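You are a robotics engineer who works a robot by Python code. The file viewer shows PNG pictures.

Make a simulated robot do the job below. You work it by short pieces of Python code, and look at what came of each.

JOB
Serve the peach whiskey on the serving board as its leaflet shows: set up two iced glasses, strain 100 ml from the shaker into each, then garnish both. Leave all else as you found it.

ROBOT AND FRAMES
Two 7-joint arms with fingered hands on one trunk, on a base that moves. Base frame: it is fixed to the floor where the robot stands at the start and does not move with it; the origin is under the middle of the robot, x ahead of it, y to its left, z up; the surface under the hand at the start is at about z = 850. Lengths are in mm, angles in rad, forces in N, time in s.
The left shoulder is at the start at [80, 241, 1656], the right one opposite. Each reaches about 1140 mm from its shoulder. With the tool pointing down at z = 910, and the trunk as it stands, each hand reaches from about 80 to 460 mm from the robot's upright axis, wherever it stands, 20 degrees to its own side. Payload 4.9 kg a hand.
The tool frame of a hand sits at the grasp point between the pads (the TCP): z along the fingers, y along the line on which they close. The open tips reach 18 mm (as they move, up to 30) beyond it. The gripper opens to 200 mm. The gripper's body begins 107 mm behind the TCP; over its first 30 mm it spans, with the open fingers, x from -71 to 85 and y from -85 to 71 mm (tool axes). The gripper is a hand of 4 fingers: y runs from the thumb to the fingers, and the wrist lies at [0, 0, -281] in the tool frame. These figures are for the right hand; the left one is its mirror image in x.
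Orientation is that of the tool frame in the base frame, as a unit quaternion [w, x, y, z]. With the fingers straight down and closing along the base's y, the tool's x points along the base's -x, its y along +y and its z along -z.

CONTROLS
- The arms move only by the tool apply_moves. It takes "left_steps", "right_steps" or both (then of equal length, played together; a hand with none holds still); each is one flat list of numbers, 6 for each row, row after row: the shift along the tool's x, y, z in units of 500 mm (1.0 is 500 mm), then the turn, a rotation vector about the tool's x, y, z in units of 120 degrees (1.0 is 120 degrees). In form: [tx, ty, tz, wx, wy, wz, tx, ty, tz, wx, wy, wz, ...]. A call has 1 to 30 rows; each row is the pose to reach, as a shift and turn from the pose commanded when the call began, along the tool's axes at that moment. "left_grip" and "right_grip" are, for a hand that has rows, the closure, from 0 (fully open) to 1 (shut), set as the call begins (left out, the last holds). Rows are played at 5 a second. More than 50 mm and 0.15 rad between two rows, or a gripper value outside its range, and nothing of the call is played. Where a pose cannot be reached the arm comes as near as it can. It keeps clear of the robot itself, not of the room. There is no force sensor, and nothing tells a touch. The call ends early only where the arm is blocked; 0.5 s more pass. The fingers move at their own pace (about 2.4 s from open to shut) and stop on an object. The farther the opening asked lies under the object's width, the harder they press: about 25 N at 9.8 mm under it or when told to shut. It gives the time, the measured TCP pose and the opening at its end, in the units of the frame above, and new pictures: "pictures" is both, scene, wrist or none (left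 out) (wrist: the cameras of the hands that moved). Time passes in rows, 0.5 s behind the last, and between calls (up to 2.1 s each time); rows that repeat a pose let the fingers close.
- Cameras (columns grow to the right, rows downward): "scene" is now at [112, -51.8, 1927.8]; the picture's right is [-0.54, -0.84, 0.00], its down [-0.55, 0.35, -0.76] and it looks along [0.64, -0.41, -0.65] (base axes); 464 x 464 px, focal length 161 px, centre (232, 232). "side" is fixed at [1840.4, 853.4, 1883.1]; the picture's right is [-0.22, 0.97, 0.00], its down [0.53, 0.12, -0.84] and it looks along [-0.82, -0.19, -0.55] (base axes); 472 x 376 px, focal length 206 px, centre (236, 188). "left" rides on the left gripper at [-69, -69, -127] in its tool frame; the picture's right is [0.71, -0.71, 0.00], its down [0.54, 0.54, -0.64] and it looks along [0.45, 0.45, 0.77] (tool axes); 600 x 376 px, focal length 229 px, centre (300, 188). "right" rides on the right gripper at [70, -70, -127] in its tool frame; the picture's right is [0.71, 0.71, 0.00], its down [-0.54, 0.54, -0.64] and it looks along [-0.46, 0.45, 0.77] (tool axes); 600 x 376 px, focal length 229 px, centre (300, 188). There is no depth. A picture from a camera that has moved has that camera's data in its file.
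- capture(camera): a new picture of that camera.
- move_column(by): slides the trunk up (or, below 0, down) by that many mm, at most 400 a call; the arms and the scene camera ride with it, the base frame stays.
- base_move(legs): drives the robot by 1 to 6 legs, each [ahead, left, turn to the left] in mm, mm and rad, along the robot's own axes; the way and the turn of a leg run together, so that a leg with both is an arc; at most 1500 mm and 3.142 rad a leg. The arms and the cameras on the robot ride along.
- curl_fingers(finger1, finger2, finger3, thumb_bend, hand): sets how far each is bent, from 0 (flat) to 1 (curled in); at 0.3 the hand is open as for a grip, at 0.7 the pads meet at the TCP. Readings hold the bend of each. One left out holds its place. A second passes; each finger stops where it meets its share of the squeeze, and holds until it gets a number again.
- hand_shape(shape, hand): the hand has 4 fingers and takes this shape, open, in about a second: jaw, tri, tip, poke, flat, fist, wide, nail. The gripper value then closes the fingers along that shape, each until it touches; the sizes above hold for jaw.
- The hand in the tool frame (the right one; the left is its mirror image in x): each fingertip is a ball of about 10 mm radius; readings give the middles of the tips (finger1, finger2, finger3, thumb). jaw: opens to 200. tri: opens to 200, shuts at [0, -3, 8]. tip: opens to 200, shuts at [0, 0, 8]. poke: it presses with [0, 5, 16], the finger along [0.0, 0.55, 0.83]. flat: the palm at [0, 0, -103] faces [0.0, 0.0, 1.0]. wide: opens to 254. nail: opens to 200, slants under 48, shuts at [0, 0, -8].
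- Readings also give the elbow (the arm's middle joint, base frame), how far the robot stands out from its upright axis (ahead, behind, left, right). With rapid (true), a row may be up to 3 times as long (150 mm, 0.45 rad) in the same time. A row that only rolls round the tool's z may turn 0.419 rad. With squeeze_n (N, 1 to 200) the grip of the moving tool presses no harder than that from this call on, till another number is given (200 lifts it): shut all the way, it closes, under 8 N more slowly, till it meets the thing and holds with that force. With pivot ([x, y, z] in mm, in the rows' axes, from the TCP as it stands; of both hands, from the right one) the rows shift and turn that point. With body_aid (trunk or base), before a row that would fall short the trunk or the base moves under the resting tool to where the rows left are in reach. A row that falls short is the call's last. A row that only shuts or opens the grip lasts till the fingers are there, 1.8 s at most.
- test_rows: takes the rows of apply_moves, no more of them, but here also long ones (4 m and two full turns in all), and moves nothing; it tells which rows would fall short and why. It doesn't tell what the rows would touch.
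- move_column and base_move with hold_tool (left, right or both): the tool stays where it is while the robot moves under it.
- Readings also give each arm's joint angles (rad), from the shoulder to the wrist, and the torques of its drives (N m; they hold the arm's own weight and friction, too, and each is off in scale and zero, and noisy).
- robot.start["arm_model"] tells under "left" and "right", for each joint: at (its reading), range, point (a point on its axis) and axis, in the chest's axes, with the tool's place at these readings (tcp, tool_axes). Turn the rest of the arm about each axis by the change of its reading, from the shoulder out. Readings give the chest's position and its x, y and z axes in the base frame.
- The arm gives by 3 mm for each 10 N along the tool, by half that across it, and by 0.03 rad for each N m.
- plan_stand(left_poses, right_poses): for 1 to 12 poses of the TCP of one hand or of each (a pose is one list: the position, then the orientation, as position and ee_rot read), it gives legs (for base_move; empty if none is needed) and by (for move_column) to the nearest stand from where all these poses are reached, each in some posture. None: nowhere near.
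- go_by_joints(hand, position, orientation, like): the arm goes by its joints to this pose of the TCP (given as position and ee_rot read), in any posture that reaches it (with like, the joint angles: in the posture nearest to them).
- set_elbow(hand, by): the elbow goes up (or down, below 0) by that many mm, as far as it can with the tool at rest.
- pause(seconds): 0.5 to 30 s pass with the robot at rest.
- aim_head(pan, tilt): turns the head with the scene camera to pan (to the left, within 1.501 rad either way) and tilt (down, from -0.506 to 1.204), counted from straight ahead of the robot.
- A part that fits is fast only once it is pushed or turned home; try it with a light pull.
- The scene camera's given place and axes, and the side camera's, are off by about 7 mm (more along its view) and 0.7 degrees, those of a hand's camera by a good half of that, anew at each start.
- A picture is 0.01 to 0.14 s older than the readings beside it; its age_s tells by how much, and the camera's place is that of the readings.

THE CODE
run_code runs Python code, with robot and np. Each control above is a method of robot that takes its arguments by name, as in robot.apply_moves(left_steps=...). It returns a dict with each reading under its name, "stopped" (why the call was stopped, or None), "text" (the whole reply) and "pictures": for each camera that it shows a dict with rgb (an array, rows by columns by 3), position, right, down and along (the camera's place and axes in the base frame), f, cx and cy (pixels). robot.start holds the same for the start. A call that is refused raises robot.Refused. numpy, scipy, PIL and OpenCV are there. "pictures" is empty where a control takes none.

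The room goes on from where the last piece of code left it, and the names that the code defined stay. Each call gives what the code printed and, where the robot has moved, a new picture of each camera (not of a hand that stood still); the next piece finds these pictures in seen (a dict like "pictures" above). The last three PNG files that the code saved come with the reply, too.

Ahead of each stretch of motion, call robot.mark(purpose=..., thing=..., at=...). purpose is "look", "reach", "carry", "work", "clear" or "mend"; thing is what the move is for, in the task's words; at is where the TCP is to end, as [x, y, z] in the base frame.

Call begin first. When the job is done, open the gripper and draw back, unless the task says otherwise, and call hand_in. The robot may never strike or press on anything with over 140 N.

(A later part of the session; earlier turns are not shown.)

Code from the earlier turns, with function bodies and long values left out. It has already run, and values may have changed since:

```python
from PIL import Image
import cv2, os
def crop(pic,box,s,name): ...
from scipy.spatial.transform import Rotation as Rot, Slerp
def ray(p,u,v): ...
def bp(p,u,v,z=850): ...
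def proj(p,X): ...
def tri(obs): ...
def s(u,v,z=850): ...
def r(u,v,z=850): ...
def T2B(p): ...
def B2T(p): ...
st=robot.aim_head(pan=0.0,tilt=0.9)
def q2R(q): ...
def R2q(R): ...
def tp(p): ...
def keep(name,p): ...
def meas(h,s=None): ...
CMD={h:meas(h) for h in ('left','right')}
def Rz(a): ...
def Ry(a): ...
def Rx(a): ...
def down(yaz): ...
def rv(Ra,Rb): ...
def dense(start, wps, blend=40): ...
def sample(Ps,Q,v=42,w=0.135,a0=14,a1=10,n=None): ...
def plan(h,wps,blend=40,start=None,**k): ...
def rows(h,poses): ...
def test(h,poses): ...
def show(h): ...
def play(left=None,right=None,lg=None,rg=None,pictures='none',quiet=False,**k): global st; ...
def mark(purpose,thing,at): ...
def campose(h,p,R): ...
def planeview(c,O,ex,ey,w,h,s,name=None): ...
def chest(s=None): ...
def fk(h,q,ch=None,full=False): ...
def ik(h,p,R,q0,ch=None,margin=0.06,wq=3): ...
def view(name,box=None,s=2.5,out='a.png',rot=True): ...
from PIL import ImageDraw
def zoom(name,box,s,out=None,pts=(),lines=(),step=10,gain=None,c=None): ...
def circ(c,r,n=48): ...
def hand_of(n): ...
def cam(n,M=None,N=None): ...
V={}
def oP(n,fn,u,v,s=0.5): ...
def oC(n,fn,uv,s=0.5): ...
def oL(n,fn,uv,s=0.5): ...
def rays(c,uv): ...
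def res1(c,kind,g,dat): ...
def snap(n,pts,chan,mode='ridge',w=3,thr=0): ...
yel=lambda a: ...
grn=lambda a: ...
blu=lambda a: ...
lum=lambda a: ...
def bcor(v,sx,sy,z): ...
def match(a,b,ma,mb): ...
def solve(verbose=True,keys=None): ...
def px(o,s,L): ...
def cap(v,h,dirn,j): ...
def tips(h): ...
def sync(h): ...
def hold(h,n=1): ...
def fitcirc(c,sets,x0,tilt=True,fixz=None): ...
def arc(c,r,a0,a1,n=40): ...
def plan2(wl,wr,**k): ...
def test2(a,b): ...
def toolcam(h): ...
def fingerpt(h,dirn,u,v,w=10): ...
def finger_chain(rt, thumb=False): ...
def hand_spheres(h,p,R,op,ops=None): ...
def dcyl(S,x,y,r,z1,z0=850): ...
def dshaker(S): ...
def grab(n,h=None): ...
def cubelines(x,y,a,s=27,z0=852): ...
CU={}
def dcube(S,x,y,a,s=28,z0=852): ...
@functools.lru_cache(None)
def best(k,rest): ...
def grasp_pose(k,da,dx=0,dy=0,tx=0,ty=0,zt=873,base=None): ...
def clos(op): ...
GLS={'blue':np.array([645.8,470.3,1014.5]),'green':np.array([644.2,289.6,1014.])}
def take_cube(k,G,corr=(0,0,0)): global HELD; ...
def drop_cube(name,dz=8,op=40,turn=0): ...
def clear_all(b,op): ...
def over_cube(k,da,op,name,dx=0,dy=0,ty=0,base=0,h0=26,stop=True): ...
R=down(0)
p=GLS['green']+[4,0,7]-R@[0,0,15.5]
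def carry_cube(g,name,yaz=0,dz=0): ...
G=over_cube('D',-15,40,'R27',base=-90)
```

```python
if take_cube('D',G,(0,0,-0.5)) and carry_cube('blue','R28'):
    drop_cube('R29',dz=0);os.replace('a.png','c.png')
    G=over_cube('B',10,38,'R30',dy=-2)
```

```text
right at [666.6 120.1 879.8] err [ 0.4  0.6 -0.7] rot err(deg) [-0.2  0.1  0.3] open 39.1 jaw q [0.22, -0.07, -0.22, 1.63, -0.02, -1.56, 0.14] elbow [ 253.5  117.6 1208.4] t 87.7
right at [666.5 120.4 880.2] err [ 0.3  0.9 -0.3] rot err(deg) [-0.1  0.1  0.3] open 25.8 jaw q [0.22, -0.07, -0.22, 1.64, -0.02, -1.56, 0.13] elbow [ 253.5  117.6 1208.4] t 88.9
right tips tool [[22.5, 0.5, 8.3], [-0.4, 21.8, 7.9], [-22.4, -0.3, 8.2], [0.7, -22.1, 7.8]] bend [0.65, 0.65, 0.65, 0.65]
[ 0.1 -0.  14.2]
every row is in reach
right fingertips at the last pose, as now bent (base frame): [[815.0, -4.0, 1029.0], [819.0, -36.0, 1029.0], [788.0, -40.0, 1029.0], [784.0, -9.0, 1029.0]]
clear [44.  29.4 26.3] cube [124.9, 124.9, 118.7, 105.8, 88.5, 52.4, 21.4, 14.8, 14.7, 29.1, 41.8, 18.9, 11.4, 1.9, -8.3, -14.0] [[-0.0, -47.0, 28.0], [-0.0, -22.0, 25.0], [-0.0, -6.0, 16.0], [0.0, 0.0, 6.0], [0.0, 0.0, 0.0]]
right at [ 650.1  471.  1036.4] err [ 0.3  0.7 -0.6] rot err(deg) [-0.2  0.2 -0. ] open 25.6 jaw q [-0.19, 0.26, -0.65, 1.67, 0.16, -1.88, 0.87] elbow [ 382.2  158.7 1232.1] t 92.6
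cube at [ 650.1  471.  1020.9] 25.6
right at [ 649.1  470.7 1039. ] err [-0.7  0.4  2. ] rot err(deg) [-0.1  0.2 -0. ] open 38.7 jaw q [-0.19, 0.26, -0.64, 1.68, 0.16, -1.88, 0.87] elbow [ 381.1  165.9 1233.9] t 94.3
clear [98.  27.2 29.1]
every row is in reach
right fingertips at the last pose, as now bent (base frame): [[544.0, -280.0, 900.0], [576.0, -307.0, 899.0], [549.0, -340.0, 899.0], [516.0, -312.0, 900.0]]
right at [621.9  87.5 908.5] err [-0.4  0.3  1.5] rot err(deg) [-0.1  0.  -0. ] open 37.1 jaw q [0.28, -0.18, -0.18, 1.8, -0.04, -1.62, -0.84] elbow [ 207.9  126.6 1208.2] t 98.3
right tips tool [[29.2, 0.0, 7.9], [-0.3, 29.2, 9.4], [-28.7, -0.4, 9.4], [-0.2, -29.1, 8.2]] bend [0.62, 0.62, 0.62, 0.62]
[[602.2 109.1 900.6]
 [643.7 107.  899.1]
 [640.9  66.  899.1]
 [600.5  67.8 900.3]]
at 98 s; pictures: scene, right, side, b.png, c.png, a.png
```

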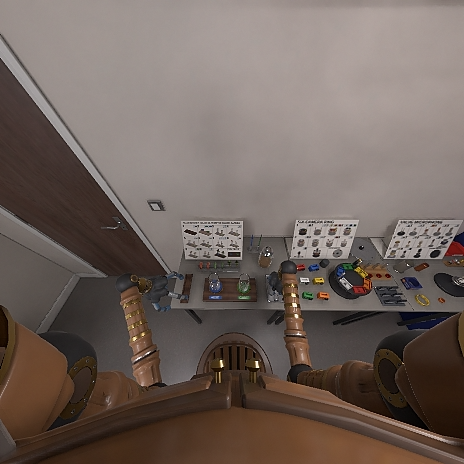

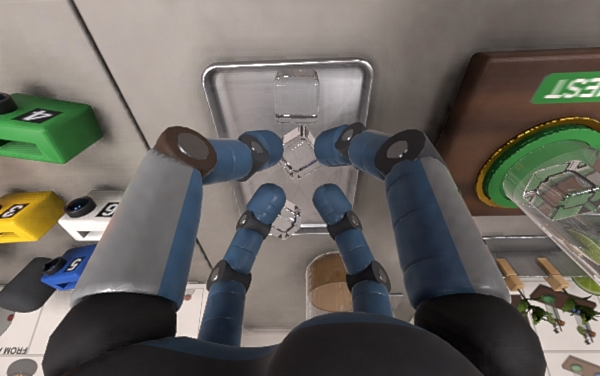

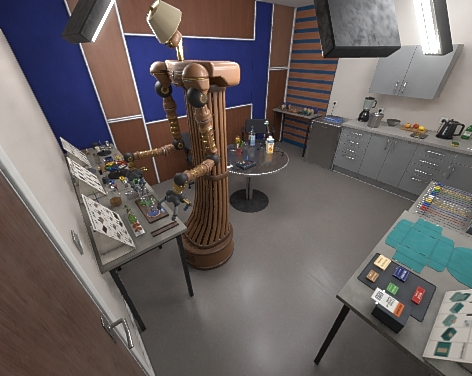

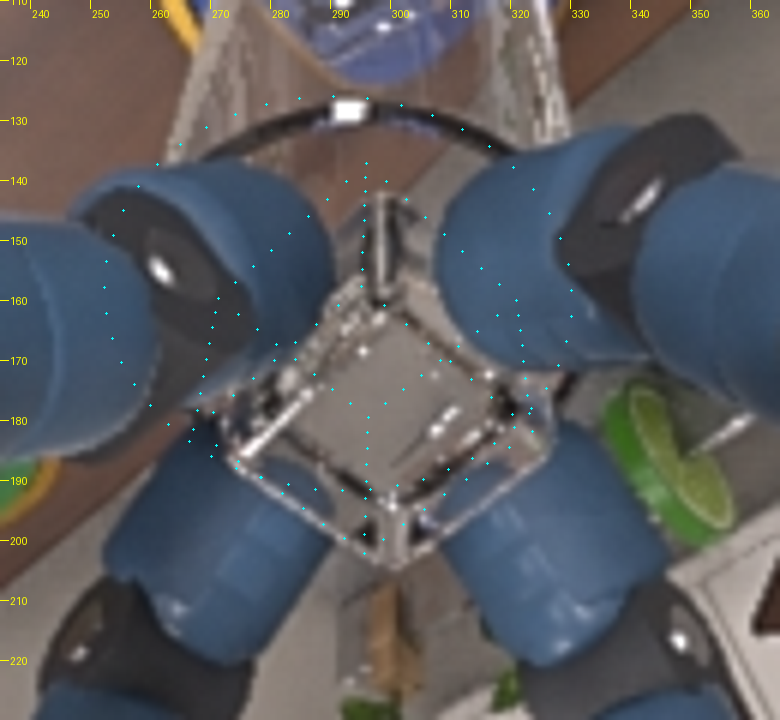

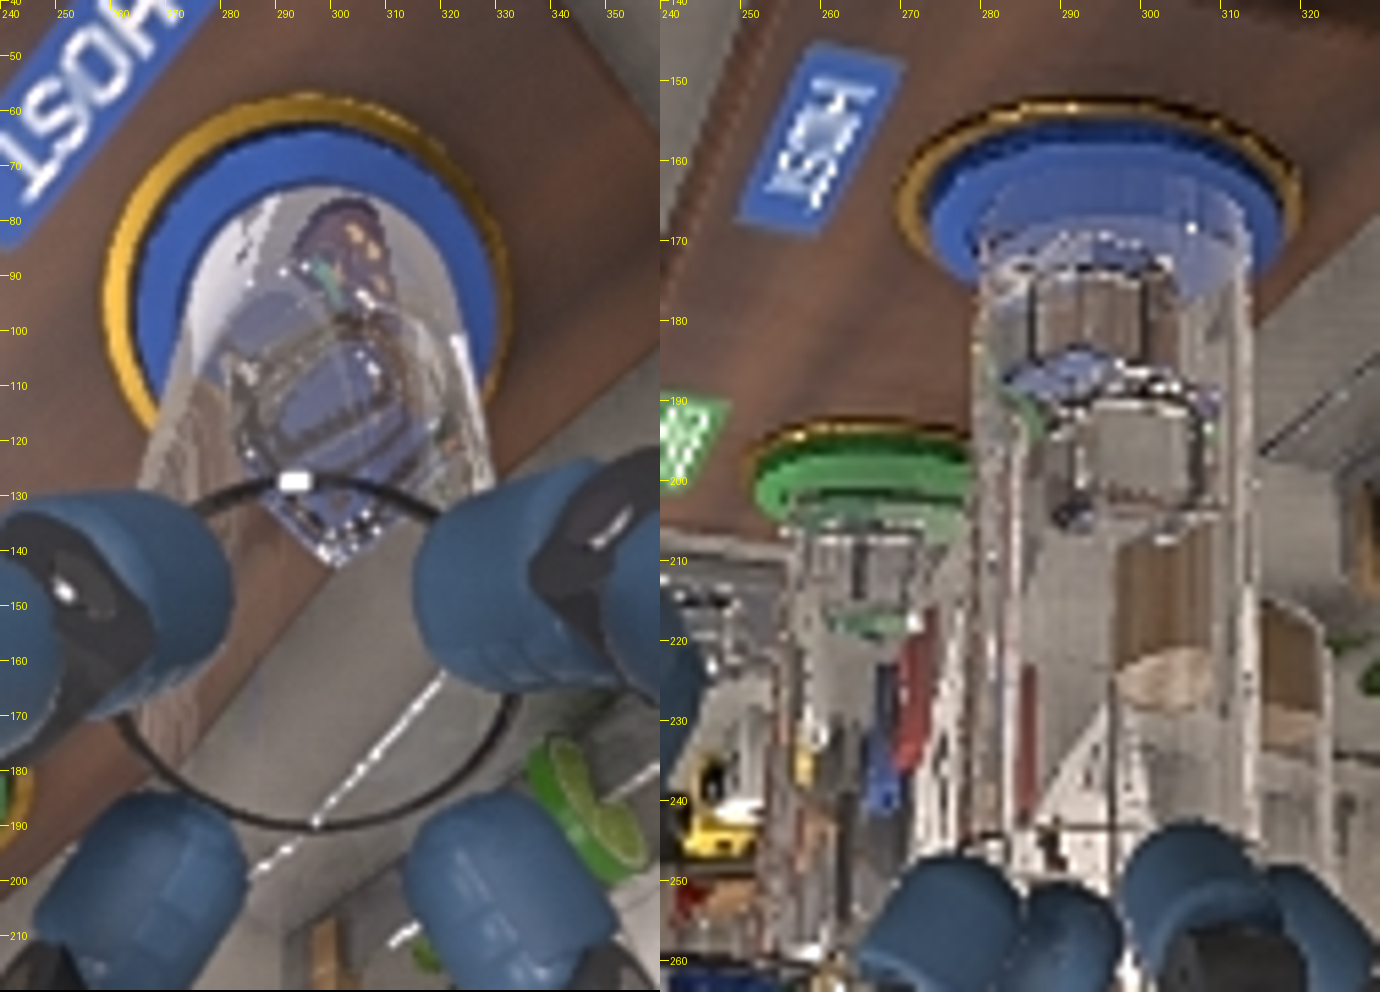

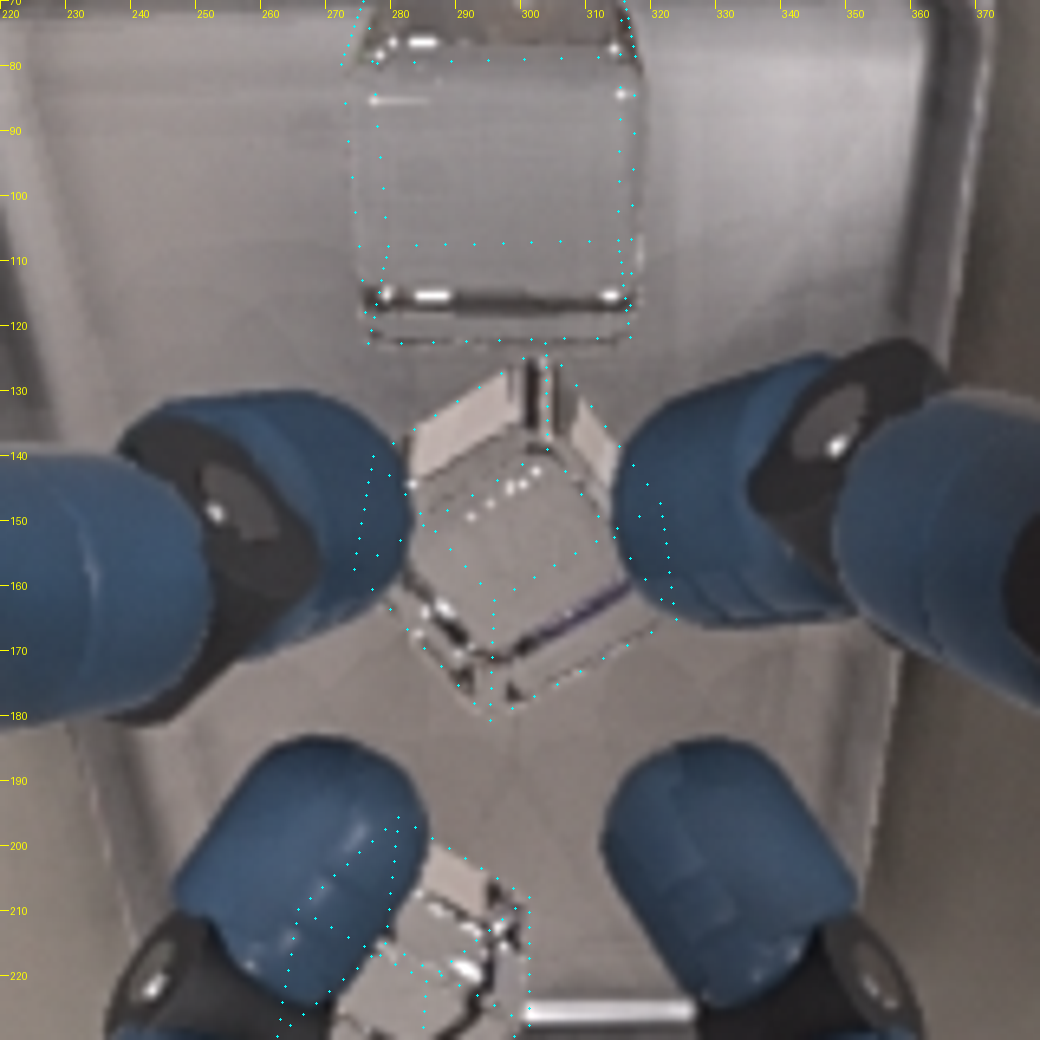

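```python
def to_cube(k,da,op,base=0):
    p,R=grasp_pose(k,da,base=base);p0,R0=CMD['right'];mid=lambda t:R0@Rot.from_rotvec(rv(R0,R)*t).as_matrix()
    via=[(p0+[0,-20,26],R0)]+([(np.array([648,270,1066.]),mid(0.4))] if p0[1]>400 else [])+[(np.array([(648+p[0])/2-8,min(p[1]+60,170),1050.]),mid(0.8))]
    b=plan('right',via+[(p+[0,0,70],R),(p,R)],blend=30,a1=6);print('clear',clear_all(b[1:],op));o=test('right',b)
    if 'short' in o['text']: raise RuntimeError
    mark('reach','ice cube',p)
    play(right=b,rg=clos(op))
    play(right=hold('right'),rg=1.0,squeeze_n=8);CU.pop(k)
    return 22<st['right_opening']<34
if take_cube('B',G,(0.5,0,-0.5)) and carry_cube('green','R31'):
    drop_cube('R32',dz=0);os.replace('a.png','c.png')
    if to_cube('E',0,42) and carry_cube('blue','R33'):
        drop_cube('R34',dz=0)
```

```text
right at [622.4  86.3 881.1] err [-0.3 -0.9  0.6] rot err(deg) [-0.2 -0.1 -0. ] open 37.1 jaw q [0.28, -0.17, -0.18, 1.73, -0.03, -1.56, -0.84] elbow [ 211.5  125.8 1213. ] t 99.4
right at [622.4  86.4 881.1] err [-0.4 -0.8  0.6] rot err(deg) [-0.2 -0.1 -0. ] open 26.0 jaw q [0.28, -0.17, -0.18, 1.73, -0.03, -1.56, -0.84] elbow [ 210.7  127.9 1205.9] t 100.4
right tips tool [[23.4, 0.2, 8.4], [0.0, 23.5, 8.0], [-22.1, 0.3, 8.2], [-0.2, -21.6, 8.2]] bend [0.65, 0.65, 0.65, 0.65]
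[ 0.3  0.6 15.1]
every row is in reach
right fingertips at the last pose, as now bent (base frame): [[704.0, -146.0, 1029.0], [708.0, -179.0, 1029.0], [677.0, -182.0, 1029.0], [673.0, -151.0, 1029.0]]
clear [ 98.3 123.3  23.5] cube [156.9, 156.9, 149.0, 131.2, 113.3, 92.7, 57.3, 26.7, 10.9, 10.1, 0.9, -9.2, -14.5] [[-3.0, -41.0, 23.0], [-1.0, -18.0, 25.0], [0.0, -4.0, 15.0], [-0.0, -0.0, 5.0], [0.0, 0.0, 0.0]]
right at [ 647.2  289.5 1037.5] err [-1.  -0.1  1. ] rot err(deg) [-0.   0.3  0.1] open 26.4 jaw q [0.1, -0.0, -0.51, 1.94, 0.0, -1.94, 0.42] elbow [ 283.   124.7 1208.9] t 104.2
cube at [ 647.1  289.5 1022. ] 26.4
right at [ 647.2  289.5 1037.3] err [-1.  -0.1  0.8] rot err(deg) [-0.   0.3  0.1] open 38.8 jaw q [0.1, -0.0, -0.51, 1.94, 0.0, -1.94, 0.42] elbow [ 283.   124.7 1208.9] t 105.5
clear [ 23.4 130.6  25.9]
every row is in reach
right fingertips at the last pose, as now bent (base frame): [[593.0, -345.0, 874.0], [627.0, -369.0, 874.0], [603.0, -403.0, 874.0], [570.0, -379.0, 874.0]]
right at [703.   68.3 882.5] err [0.5 0.6 1.5] rot err(deg) [0.  0.1 0. ] open 41.3 jaw q [0.3, 0.01, -0.21, 1.55, 0.0, -1.56, -0.91] elbow [ 289.4  103.1 1210.5] t 108.8
right at [702.9  68.2 882.5] err [0.4 0.5 1.5] rot err(deg) [0.  0.1 0. ] open 26.0 jaw q [0.3, 0.01, -0.21, 1.55, 0.0, -1.56, -0.91] elbow [ 289.4  103.1 1210.5] t 110.2
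every row is in reach
right fingertips at the last pose, as now bent (base frame): [[815.0, -4.0, 1029.0], [820.0, -37.0, 1029.0], [788.0, -40.0, 1029.0], [785.0, -9.0, 1029.0]]
clear [27.  29.7 26. ] cube [182.8, 182.7, 168.1, 143.8, 119.7, 94.2, 57.6, 24.4, 14.6, 14.7, 26.8, 43.8, 19.6, 11.7, 2.2, -8.2, -14.0] [[-0.0, -49.0, 28.0], [-0.0, -23.0, 26.0], [-0.0, -6.0, 16.0], [0.0, 0.0, 6.0], [0.0, 0.0, 0.0]]
right at [ 649.   470.2 1037.4] err [-0.8 -0.1  0.4] rot err(deg) [-0.1  0.1  0.1] open 25.9 jaw q [-0.14, 0.27, -0.7, 1.68, 0.18, -1.88, 0.89] elbow [ 383.   159.2 1234.2] t 114.1
cube at [ 649.   470.1 1021.9] 25.9
right at [ 649.2  470.1 1037.6] err [-0.6 -0.2  0.6] rot err(deg) [-0.1  0.1  0.1] open 40.1 jaw q [-0.14, 0.27, -0.7, 1.68, 0.18, -1.88, 0.89] elbow [ 383.   159.2 1234.2] t 115.2
at 115 s; pictures: scene, right, side, c.png, b.png, a.png
```

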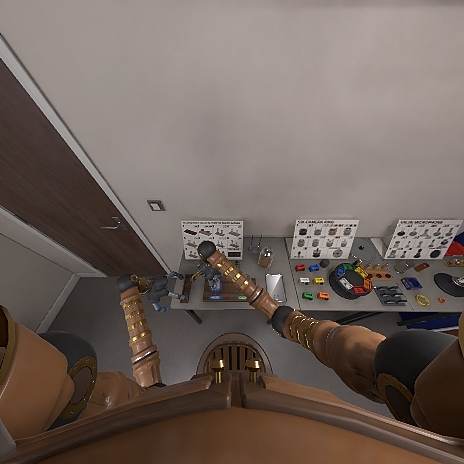

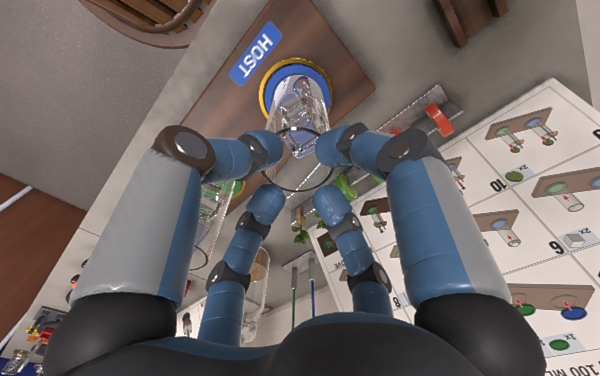

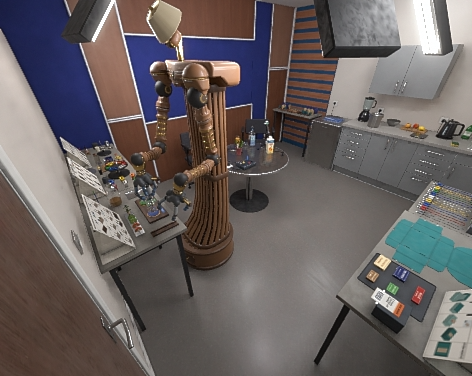

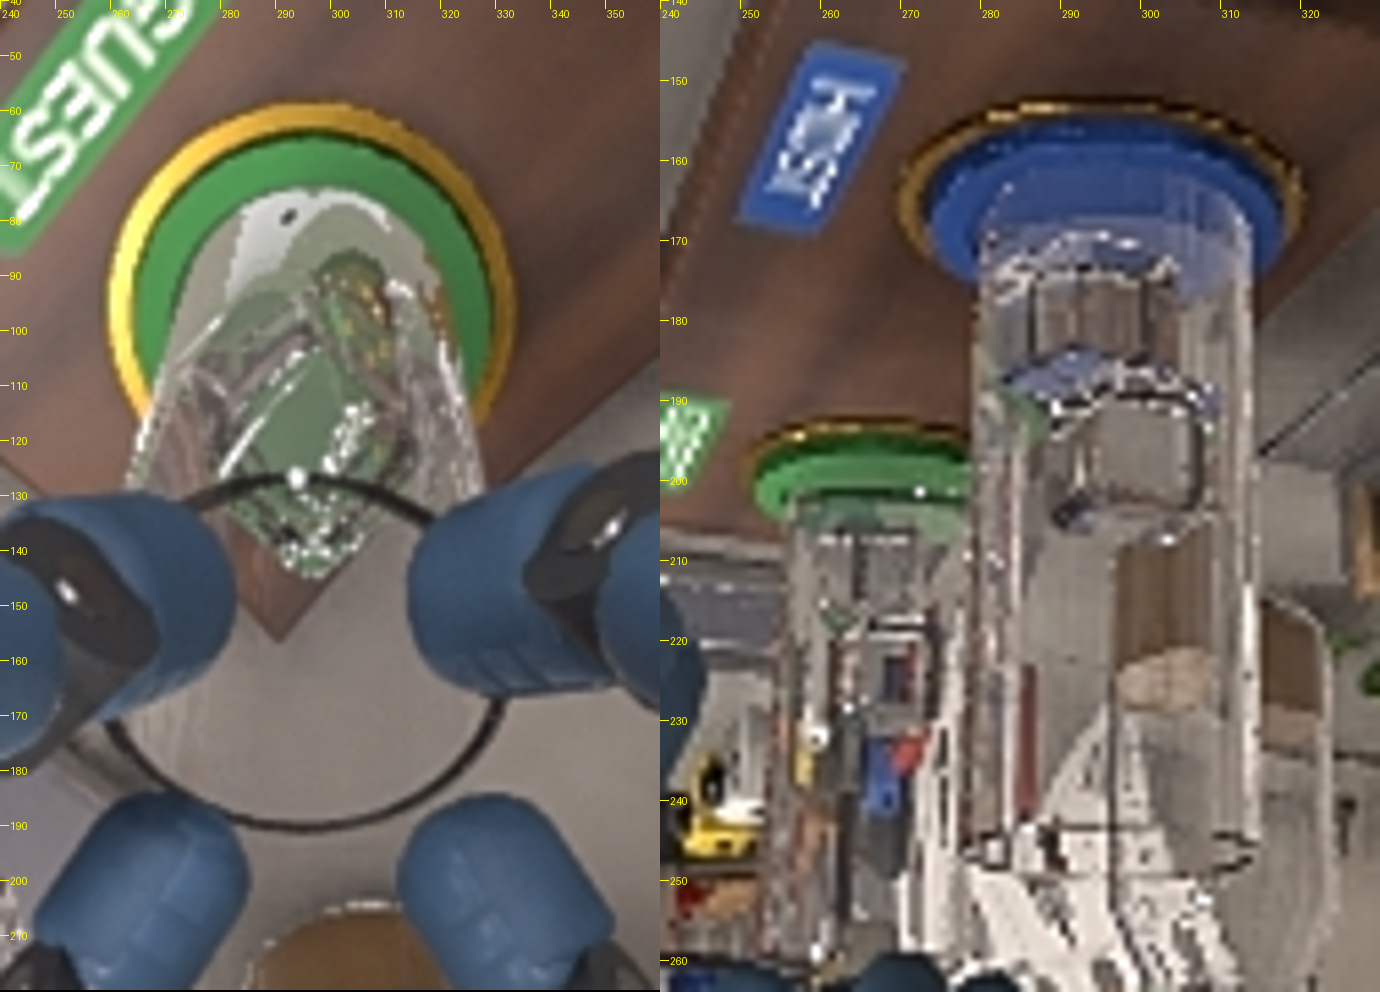

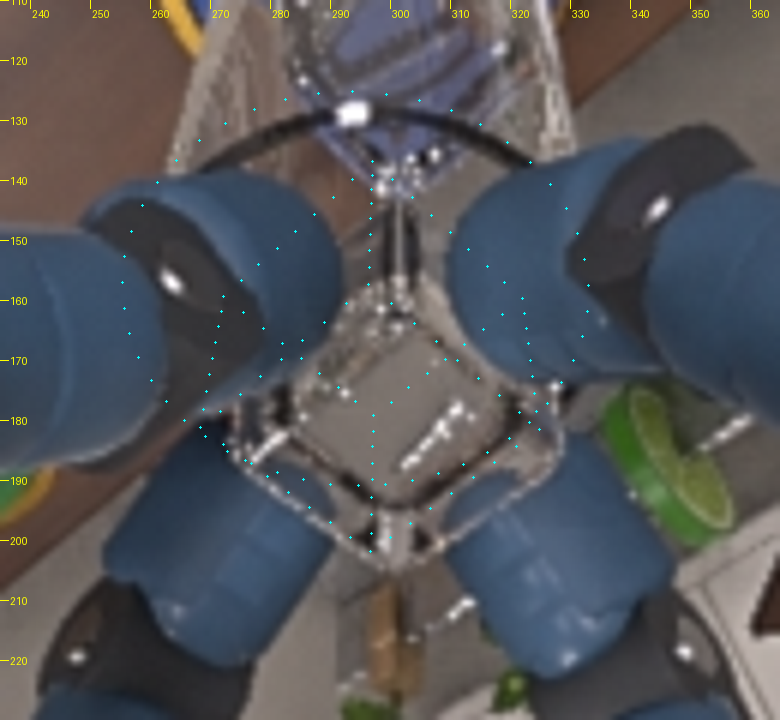

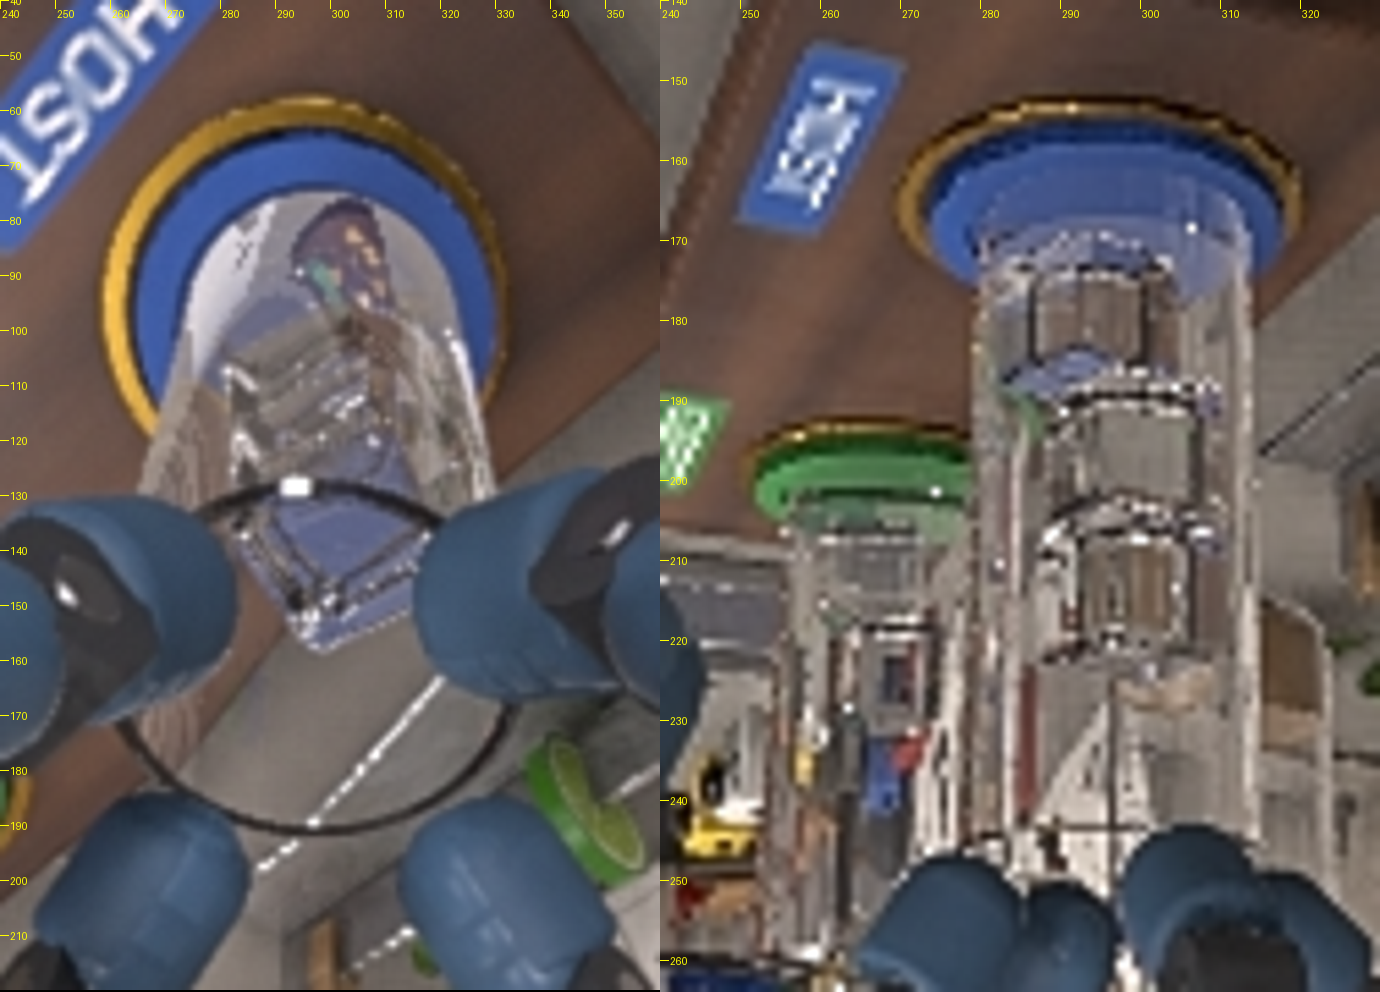

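```python
if to_cube('A',0,42,base=-90) and carry_cube('green','R35'):
    drop_cube('R36',dz=0)
zoom('R26',(270,195,345,325),8,'c.png')
```

```text
clear [129.   27.5  28.7]
every row is in reach
right fingertips at the last pose, as now bent (base frame): [[529.0, -258.0, 874.0], [534.0, -299.0, 874.0], [493.0, -303.0, 874.0], [488.0, -262.0, 874.0]]
right at [575.3  88.4 882.3] err [-0.5 -0.6  1.3] rot err(deg) [0.  0.  0.3] open 42.3 jaw q [0.37, -0.28, -0.22, 1.81, -0.06, -1.54, -0.14] elbow [ 169.1  147.3 1215.3] t 119.0
right at [575.4  88.3 882.4] err [-0.5 -0.7  1.4] rot err(deg) [0.  0.  0.3] open 27.6 jaw q [0.37, -0.28, -0.22, 1.82, -0.06, -1.54, -0.14] elbow [ 165.2  145.1 1213. ] t 120.5
every row is in reach
right fingertips at the last pose, as now bent (base frame): [[704.0, -146.0, 1029.0], [708.0, -178.0, 1029.0], [677.0, -182.0, 1029.0], [672.0, -151.0, 1030.0]]
clear [119.3 126.6  25.1] cube [165.4, 165.3, 152.8, 128.6, 104.5, 69.6, 34.2, 12.5, 10.7, 2.2, -8.7, -14.5] [[-8.0, -46.0, 22.0], [-2.0, -22.0, 25.0], [-0.0, -5.0, 17.0], [-0.0, -0.0, 6.0], [0.0, 0.0, 0.0]]
right at [ 646.5  290.2 1036.6] err [-1.7  0.6  0.1] rot err(deg) [0.  0.  0.2] open 27.7 jaw q [0.14, -0.0, -0.55, 1.94, -0.0, -1.94, 0.41] elbow [ 278.3  128.4 1207.6] t 123.2
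cube at [ 646.5  290.2 1021.1] 27.7
right at [ 646.5  289.9 1036.9] err [-1.7  0.3  0.4] rot err(deg) [0.  0.  0.2] open 40.6 jaw q [0.14, -0.0, -0.55, 1.94, -0.0, -1.94, 0.41] elbow [ 279.3  126.4 1207.7] t 124.6
at 125 s; pictures: scene, right, side, b.png, a.png, c.png
```

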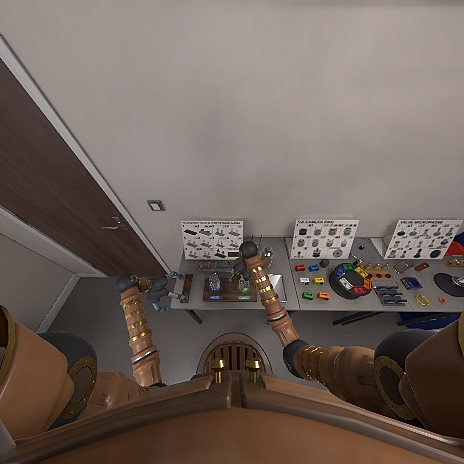

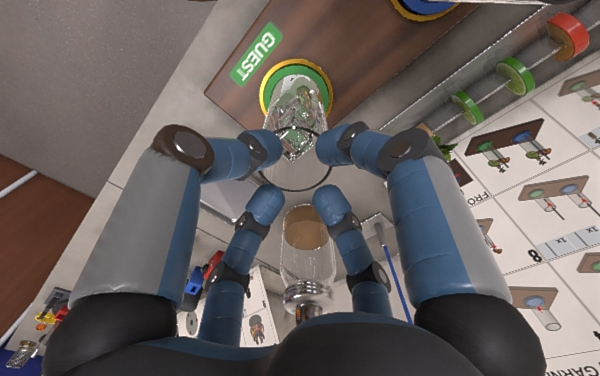

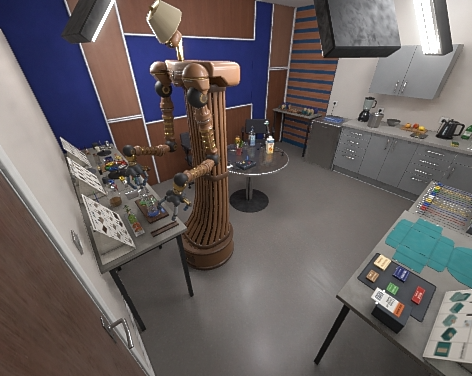

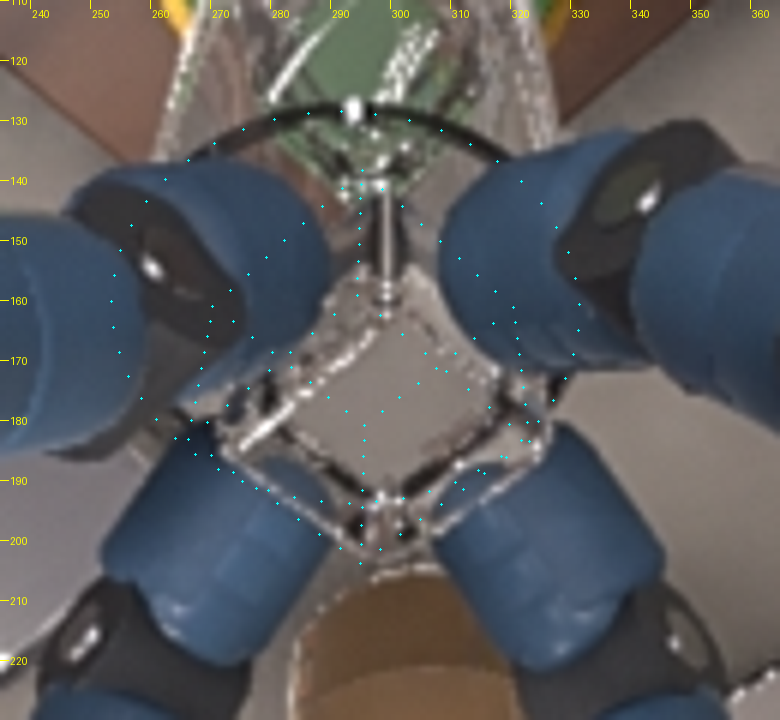

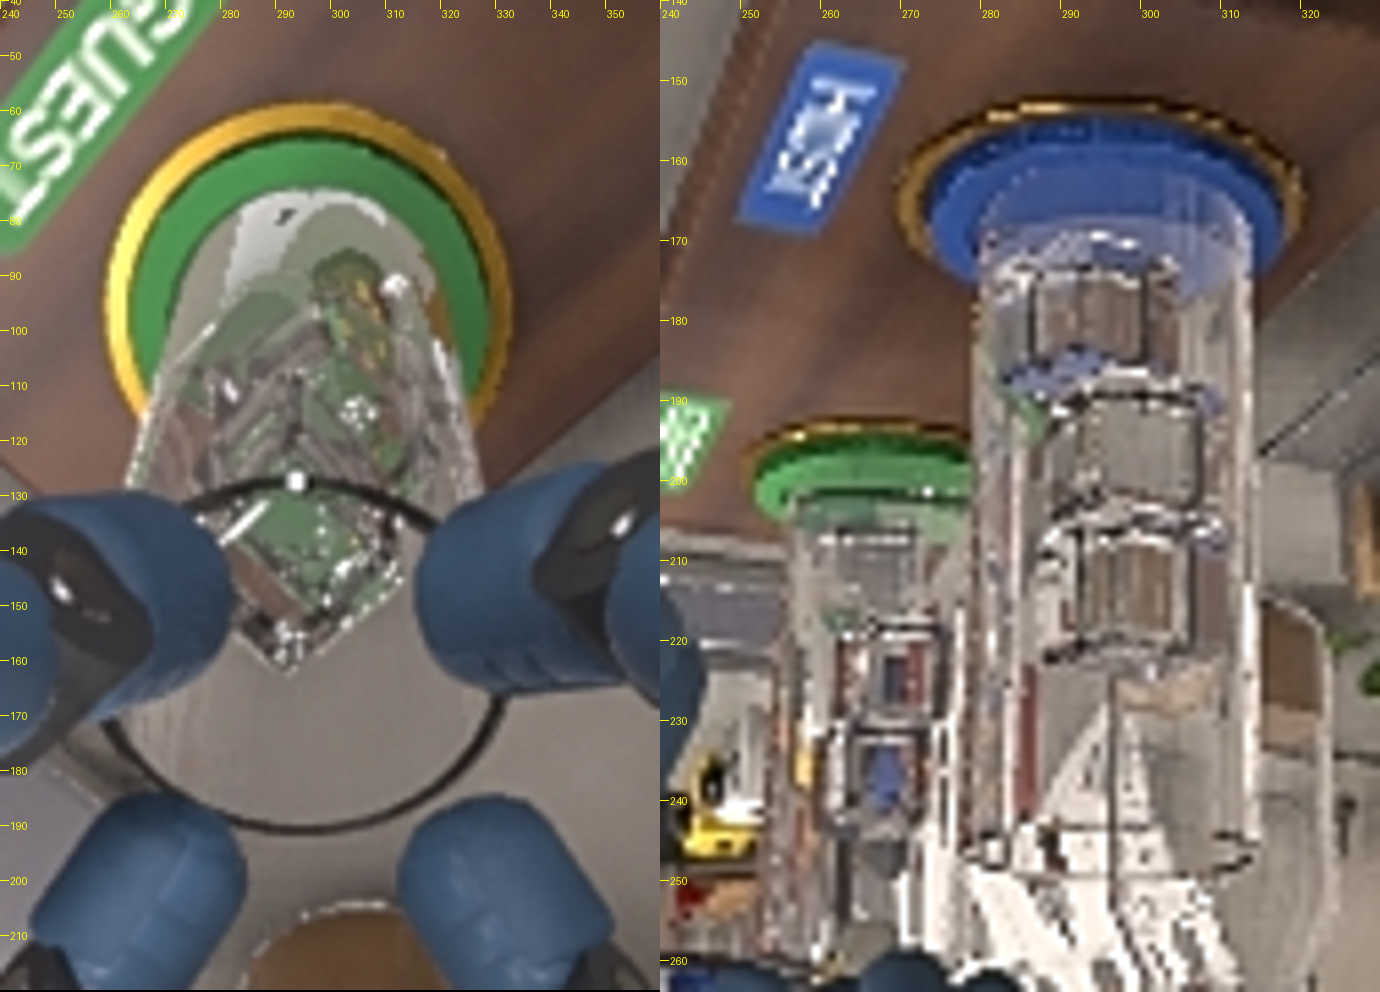

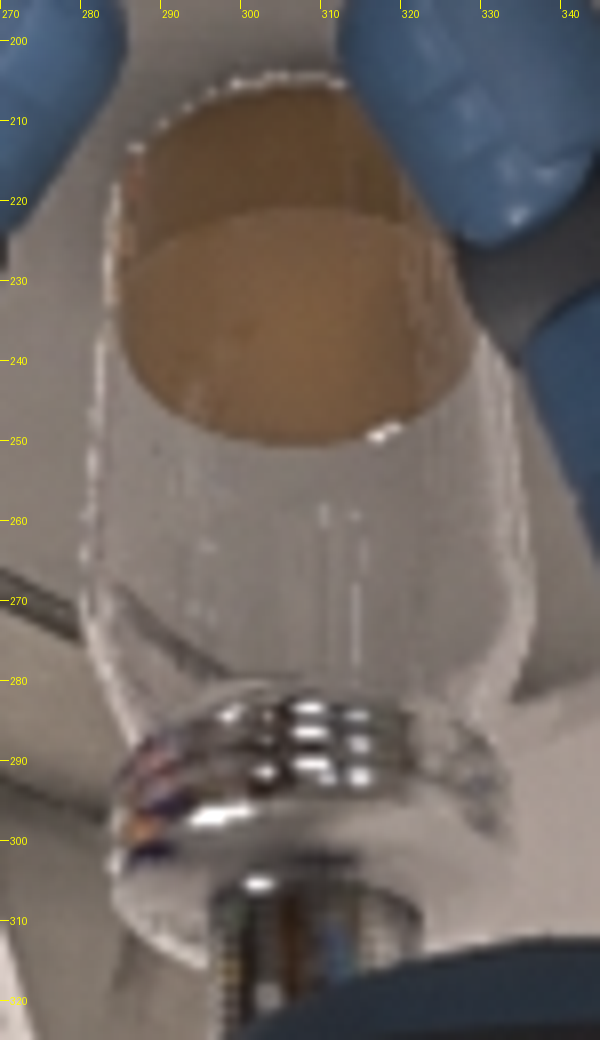

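```python
def sideview(n,x,y,z0,z1,w=70,s=4,grid=True):
    c=cam(n);d=np.array([x,y,0])-c['position']*[1,1,0];d/=np.linalg.norm(d);e=np.array([d[1],-d[0],0])
    im=Image.fromarray(planeview(c,np.array([x,y,z1])-e*w,e,[0,0,-1],2*w,z1-z0,s));dr=ImageDraw.Draw(im)
    if grid:
        for z in range(int(np.ceil(z0/10))*10,int(z1),10):
            dr.line([(0,(z1-z)*s),(8,(z1-z)*s)],fill='yellow');dr.text((10,(z1-z)*s-5),str(z),fill='yellow')
            for r_ in range(-40,41,10): dr.point([((w+r_)*s,(z1-z)*s),((w+r_)*s+1,(z1-z)*s)],fill='cyan')
    dr.text((60,4),n+' el %.0f az %.0f'%(np.degrees(np.arctan2(c['position'][2]-(z0+z1)/2,np.hypot(x-c['position'][0],y-c['position'][1]))),np.degrees(np.arctan2(d[1],d[0]))),fill='red')
    return im
def row(ims,name):
    W=Image.new('RGB',(sum(i.width for i in ims),max(i.height for i in ims)));x=0
    for i in ims: W.paste(i,(x,0));x+=i.width
    W.save(name)
row([sideview(n,V['sx'],V['sy'],820,1080) for n in ('R15','R36','L17')],'a.png')
row([sideview(n,V['sx'],V['sy'],820,1000,s=5) for n in ('R20','R21','R24')],'b.png')
```

```text
at 125 s; pictures: a.png
```

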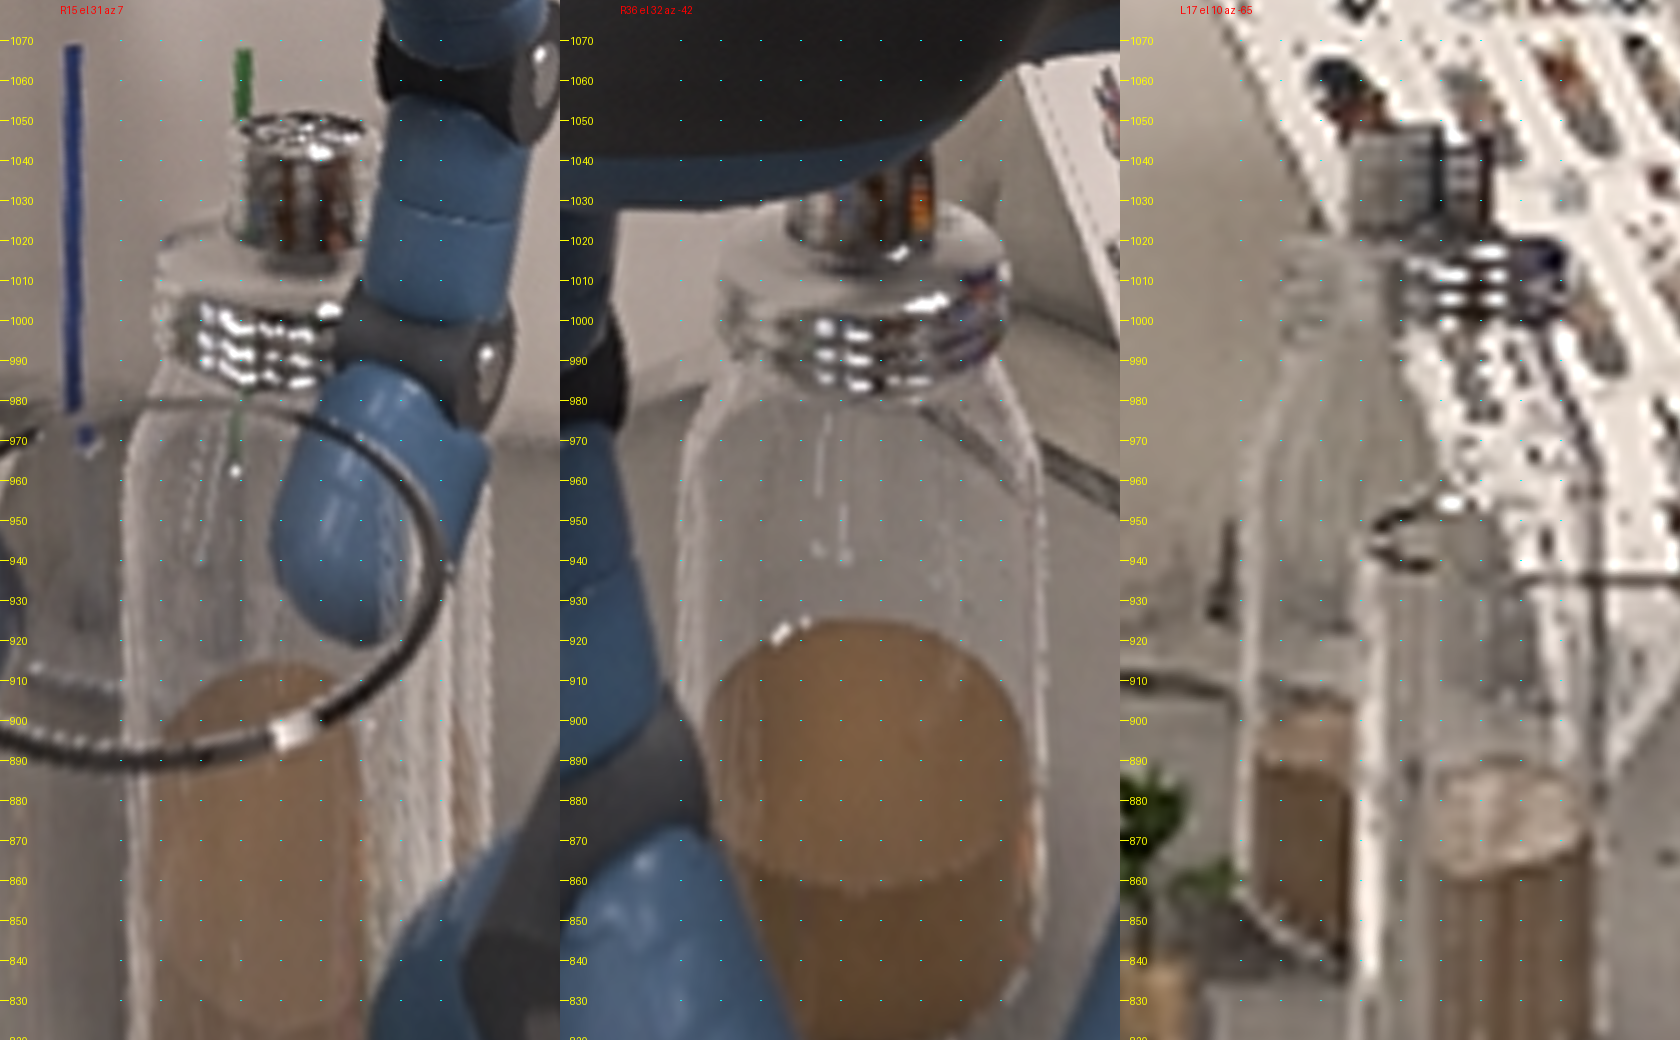

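```python
def sv2px(n,x,y,z1,w,s,L,x0=0):
    c=cam(n);d=np.array([x,y,0])-c['position']*[1,1,0];d/=np.linalg.norm(d);e=np.array([d[1],-d[0],0])
    return proj(c,np.array([np.array([x,y,z1])+e*((a-x0)/s-w)-[0,0,b/s] for a,b in L]))
sx0,sy0=V['sx'],V['sy']
oC('R36',lambda v:(v['sx'],v['sy'],v['sl'],v['sri']),sv2px('R36',sx0,sy0,1080,70,4,[(705,705),(760,645),(860,619),(960,640),(1022,730),(1022,810),(960,870),(865,888),(770,868)],560))
o=(140,200)
oC('L11',lambda v:(v['sx'],v['sy'],v['sl'],v['sri']),px(o,6,[(80,305),(160,299),(260,311),(380,352),(85,435),(180,487),(290,510)]))
oC('L11',lambda v:(v['sx'],v['sy'],v['zt']+1,v['sr']),px(o,6,[(80,245),(130,178),(250,138),(360,155),(440,205)]),0.8)
o=(220,70)
oC('R24',lambda v:(v['sx'],v['sy'],v['zt']+1,v['sr']),px(o,6.5,[(460,1000),(490,930),(550,880),(600,860),(860,865),(920,912)]),0.8)
solve(keys=['s'])
PROF=np.array([[0,45.5],[112,45.5],[146,34],[146.1,36.5],[167,36.5],[170,18],[196,18]])
def dshaker(S):
    C,rad=S;zs=np.arange(0,196.1,2);rs=np.interp(zs,*PROF.T);r_=np.hypot(C[:,0]-V['sx'],C[:,1]-V['sy'])
    return (np.hypot(np.maximum(r_[:,None]-rs,0),C[:,2:3]-850.6-zs).min(1)-rad).min()
k=np.sqrt(.5);RS0=np.array([[0,0,1],[-k,-k,0],[k,-k,0]]);RS=Ry(4)@RS0
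ps=np.array([V['sx']+1,V['sy'],944.5])-RS@[0,0,8]
pre=ps+[-95,0,22]
p0,R0=CMD['right']
def Rmix(t): return Ry(-86*t)@down(-135*min(1,t*1.15))
print(np.degrees(rv(Rmix(1),RS)))
b=plan('right',[(p0+[0,-12,30],Rmix(0.04)),(np.array([645,200,1072.]),Rmix(0.25)),(np.array([655,150,1062.]),Rmix(0.5)),(np.array([680,135,1020.]),Rmix(0.75)),(pre,RS)],blend=60,w=0.147,a0=20)
print(len(b),[np.round([dshaker(S),dcyl(S,*GLS['green'][:2],29.6,1014.5),(S[0][:,2]-S[1]).min()]).tolist() for S in [hand_spheres('right',*x,min(156,40+17*i)) for i,x in enumerate(b)]])
S=hand_spheres('right',ps,RS,156);print(dshaker(S),(S[0][:,2]-S[1]).min())
test('right',b+[(ps,RS)])
q=np.array(st['right_joint angles'])
for x in b: q,e=ik('right',*x,q)
print(q.round(2).tolist(),e)
```

```text
resid Ltool p [488.3  22.2] 0.95
  resid Ltool p [402.5 258.8] 1.28
  resid L4 p [204.2 211.6] 1.32
  resid right0 c [215.  225.7] 0.93
  resid L11 c [153.3 240.8] 2.51
cost 98.6 mount {'left': array([-0.3, -0.1, 10.7, -9.9,  0.6, -2. ]), 'right': array([ 2.7, -3.8,  0.1,  1.9, -1.7, -4. ])} sd [0.3 1.1 1.2 1.7 1.8 1.2 0.3 1.2 1.3 1.5 1.7 1.4]
sx=827.1±0.7  sy=133.9±0.6  sr=43.8±0.6  sri=42.7±0.3  sl=892.8±1.6  sbx=936.3±1.2  sby=225.9±0.8  sbz=1042.7±1.7  sgx=935.4±2.9  sgy=164.8±1.5  sgz=1044.1±2.7
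[0. 0. 0.]
22 [[153.0, 19.0, 1033.0], [140.0, 27.0, 1041.0], [127.0, 32.0, 1043.0], [116.0, 34.0, 1040.0], [107.0, 35.0, 1037.0], [103.0, 34.0, 1033.0], [102.0, 29.0, 1026.0], [105.0, 23.0, 1015.0], [112.0, 20.0, 1006.0], [111.0, 20.0, 998.0], [105.0, 23.0, 989.0], [100.0, 27.0, 978.0], [95.0, 33.0, 967.0], [92.0, 39.0, 956.0], [91.0, 48.0, 947.0], [90.0, 56.0, 939.0], [88.0, 59.0, 929.0], [80.0, 58.0, 918.0], [71.0, 56.0, 907.0], [66.0, 54.0, 898.0], [63.0, 52.0, 893.0], [60.0, 52.0, 891.0]]
6.315902745594261 869.0269154480295
every row is in reach
right fingertips at the last pose, as now bent (base frame): [[727.0, -415.0, 966.0], [724.0, -414.0, 924.0], [750.0, -380.0, 924.0], [752.0, -382.0, 966.0]]
[-0.43, -0.4, 0.15, 1.44, 0.62, 0.52, 1.88] 0.0076836892834707135
at 125 s; pictures: scene, side
```

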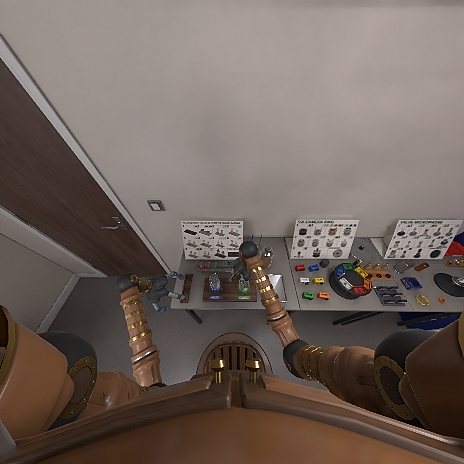

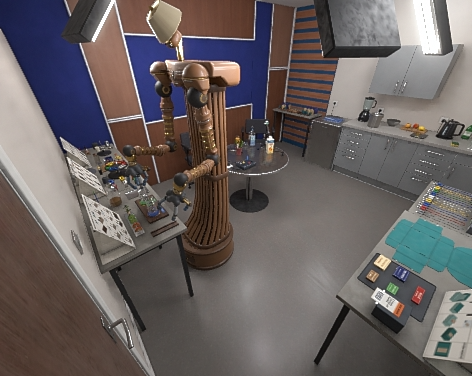

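```python
SH={'base':RS.T@(np.array([V['sx'],V['sy'],850.6])-ps),'R':RS.T}  # shaker in the tool frame
def pour_pose(g,phi,th,h=24,back=8):
    Rs=Rz(phi-90)@Rx(-th);u=np.array([np.cos(np.radians(phi)),np.sin(np.radians(phi)),0])
    lip=GLS[g]-u*back+[0,0,h];base=lip-Rs@[0,17.5,196];R=Rs@SH['R'].T
    return base-R@SH['base'],R
def shaker_pts(p,R):
    zs=np.r_[np.arange(0,196.1,7),146.1,167];rs=np.interp(zs,*PROF.T);t=np.radians(np.arange(0,360,15))
    X=np.array([[r_*np.cos(a),r_*np.sin(a),z] for z,r_ in zip(zs,rs) for a in t]);return p+(X@SH['R'].T+SH['base'])@R.T,np.zeros(len(X))
def pclear(x,op=125):
    S=hand_spheres('right',*x,op);K=shaker_pts(*x)
    return np.round([dcyl(A,*GLS[j][:2],29.6,1014.5) for j in ('green','blue') for A in (S,K)]).tolist()
for g,phi,ths in (('green',95,(60,75,85,95,105)),('blue',90,(85,95,103,120,145)),('blue',105,(85,95,103,120,145)),('blue',120,(85,95,103,120,145))):
    print(g,phi,[(t,pclear(pour_pose(g,phi,t))) for t in ths])
up=(np.array([690,150,1070.]),RS)
for phi in (90,105,120):
    seq=[b[4],b[8],b[12],b[16],b[-1],(ps,RS),(ps+[0,0,60],RS),up]+[pour_pose('green',95,t,40) for t in (45,75,105)]+[pour_pose('blue',phi,t,h) for t,h in ((80,80),(103,28),(125,22),(150,20))]
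    print(phi,seq[-3][0],seq[-1][0]);test('right',seq)
```

```text
green 95 [(60, [-8.0, 0.0, 167.0, 160.0]), (75, [5.0, 1.0, 181.0, 160.0]), (85, [13.0, 6.0, 188.0, 160.0]), (95, [19.0, 11.0, 185.0, 160.0]), (105, [23.0, 17.0, 183.0, 159.0])]
blue 90 [(85, [-12.0, 0.0, 13.0, 6.0]), (95, [-12.0, 8.0, 19.0, 12.0]), (103, [7.0, 28.0, 23.0, 16.0]), (120, [55.0, 64.0, 30.0, 24.0]), (145, [85.0, 105.0, 43.0, 24.0])]
blue 105 [(85, [-14.0, 0.0, 13.0, 6.0]), (95, [-14.0, 14.0, 19.0, 12.0]), (103, [3.0, 33.0, 23.0, 16.0]), (120, [52.0, 68.0, 30.0, 24.0]), (145, [71.0, 107.0, 43.0, 24.0])]
blue 120 [(85, [-14.0, 24.0, 13.0, 6.0]), (95, [-14.0, 37.0, 19.0, 12.0]), (103, [3.0, 51.0, 23.0, 16.0]), (120, [40.0, 78.0, 30.0, 24.0]), (145, [60.0, 111.0, 43.0, 24.0])]
90 [ 638.8  367.3 1082.4] [ 638.8  426.7 1131.2]
right hand would fall short: row 12 (row 12: the arm would meet the robot's body; short by 172.0 mm and 0.471 rad; another posture of the arm reaches the last pose; with body_aid the robot looks for a place from which the rows are in reach)
right fingertips at the last pose, as now bent (base frame): [[791.0, -33.0, 1124.0], [776.0, -48.0, 1161.0], [754.0, -77.0, 1140.0], [769.0, -62.0, 1103.0]]
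105 [ 665.7  369.  1082.4] [ 650.3  426.4 1131.2]
right hand would fall short: row 14 (row 14: the arm would meet the robot's body; short by 17.0 mm and 0.209 rad; another posture of the arm reaches the last pose; with body_aid the robot looks for a place from which the rows are in reach)
right fingertips at the last pose, as now bent (base frame): [[795.0, -34.0, 1124.0], [784.0, -53.0, 1161.0], [770.0, -87.0, 1140.0], [781.0, -68.0, 1103.0]]
120 [ 691.3  377.6 1082.4] [ 661.6  429.  1131.2]
every row is in reach
right fingertips at the last pose, as now bent (base frame): [[799.0, -35.0, 1124.0], [793.0, -55.0, 1161.0], [788.0, -92.0, 1140.0], [794.0, -71.0, 1103.0]]
at 125 s; pictures: scene, side
```

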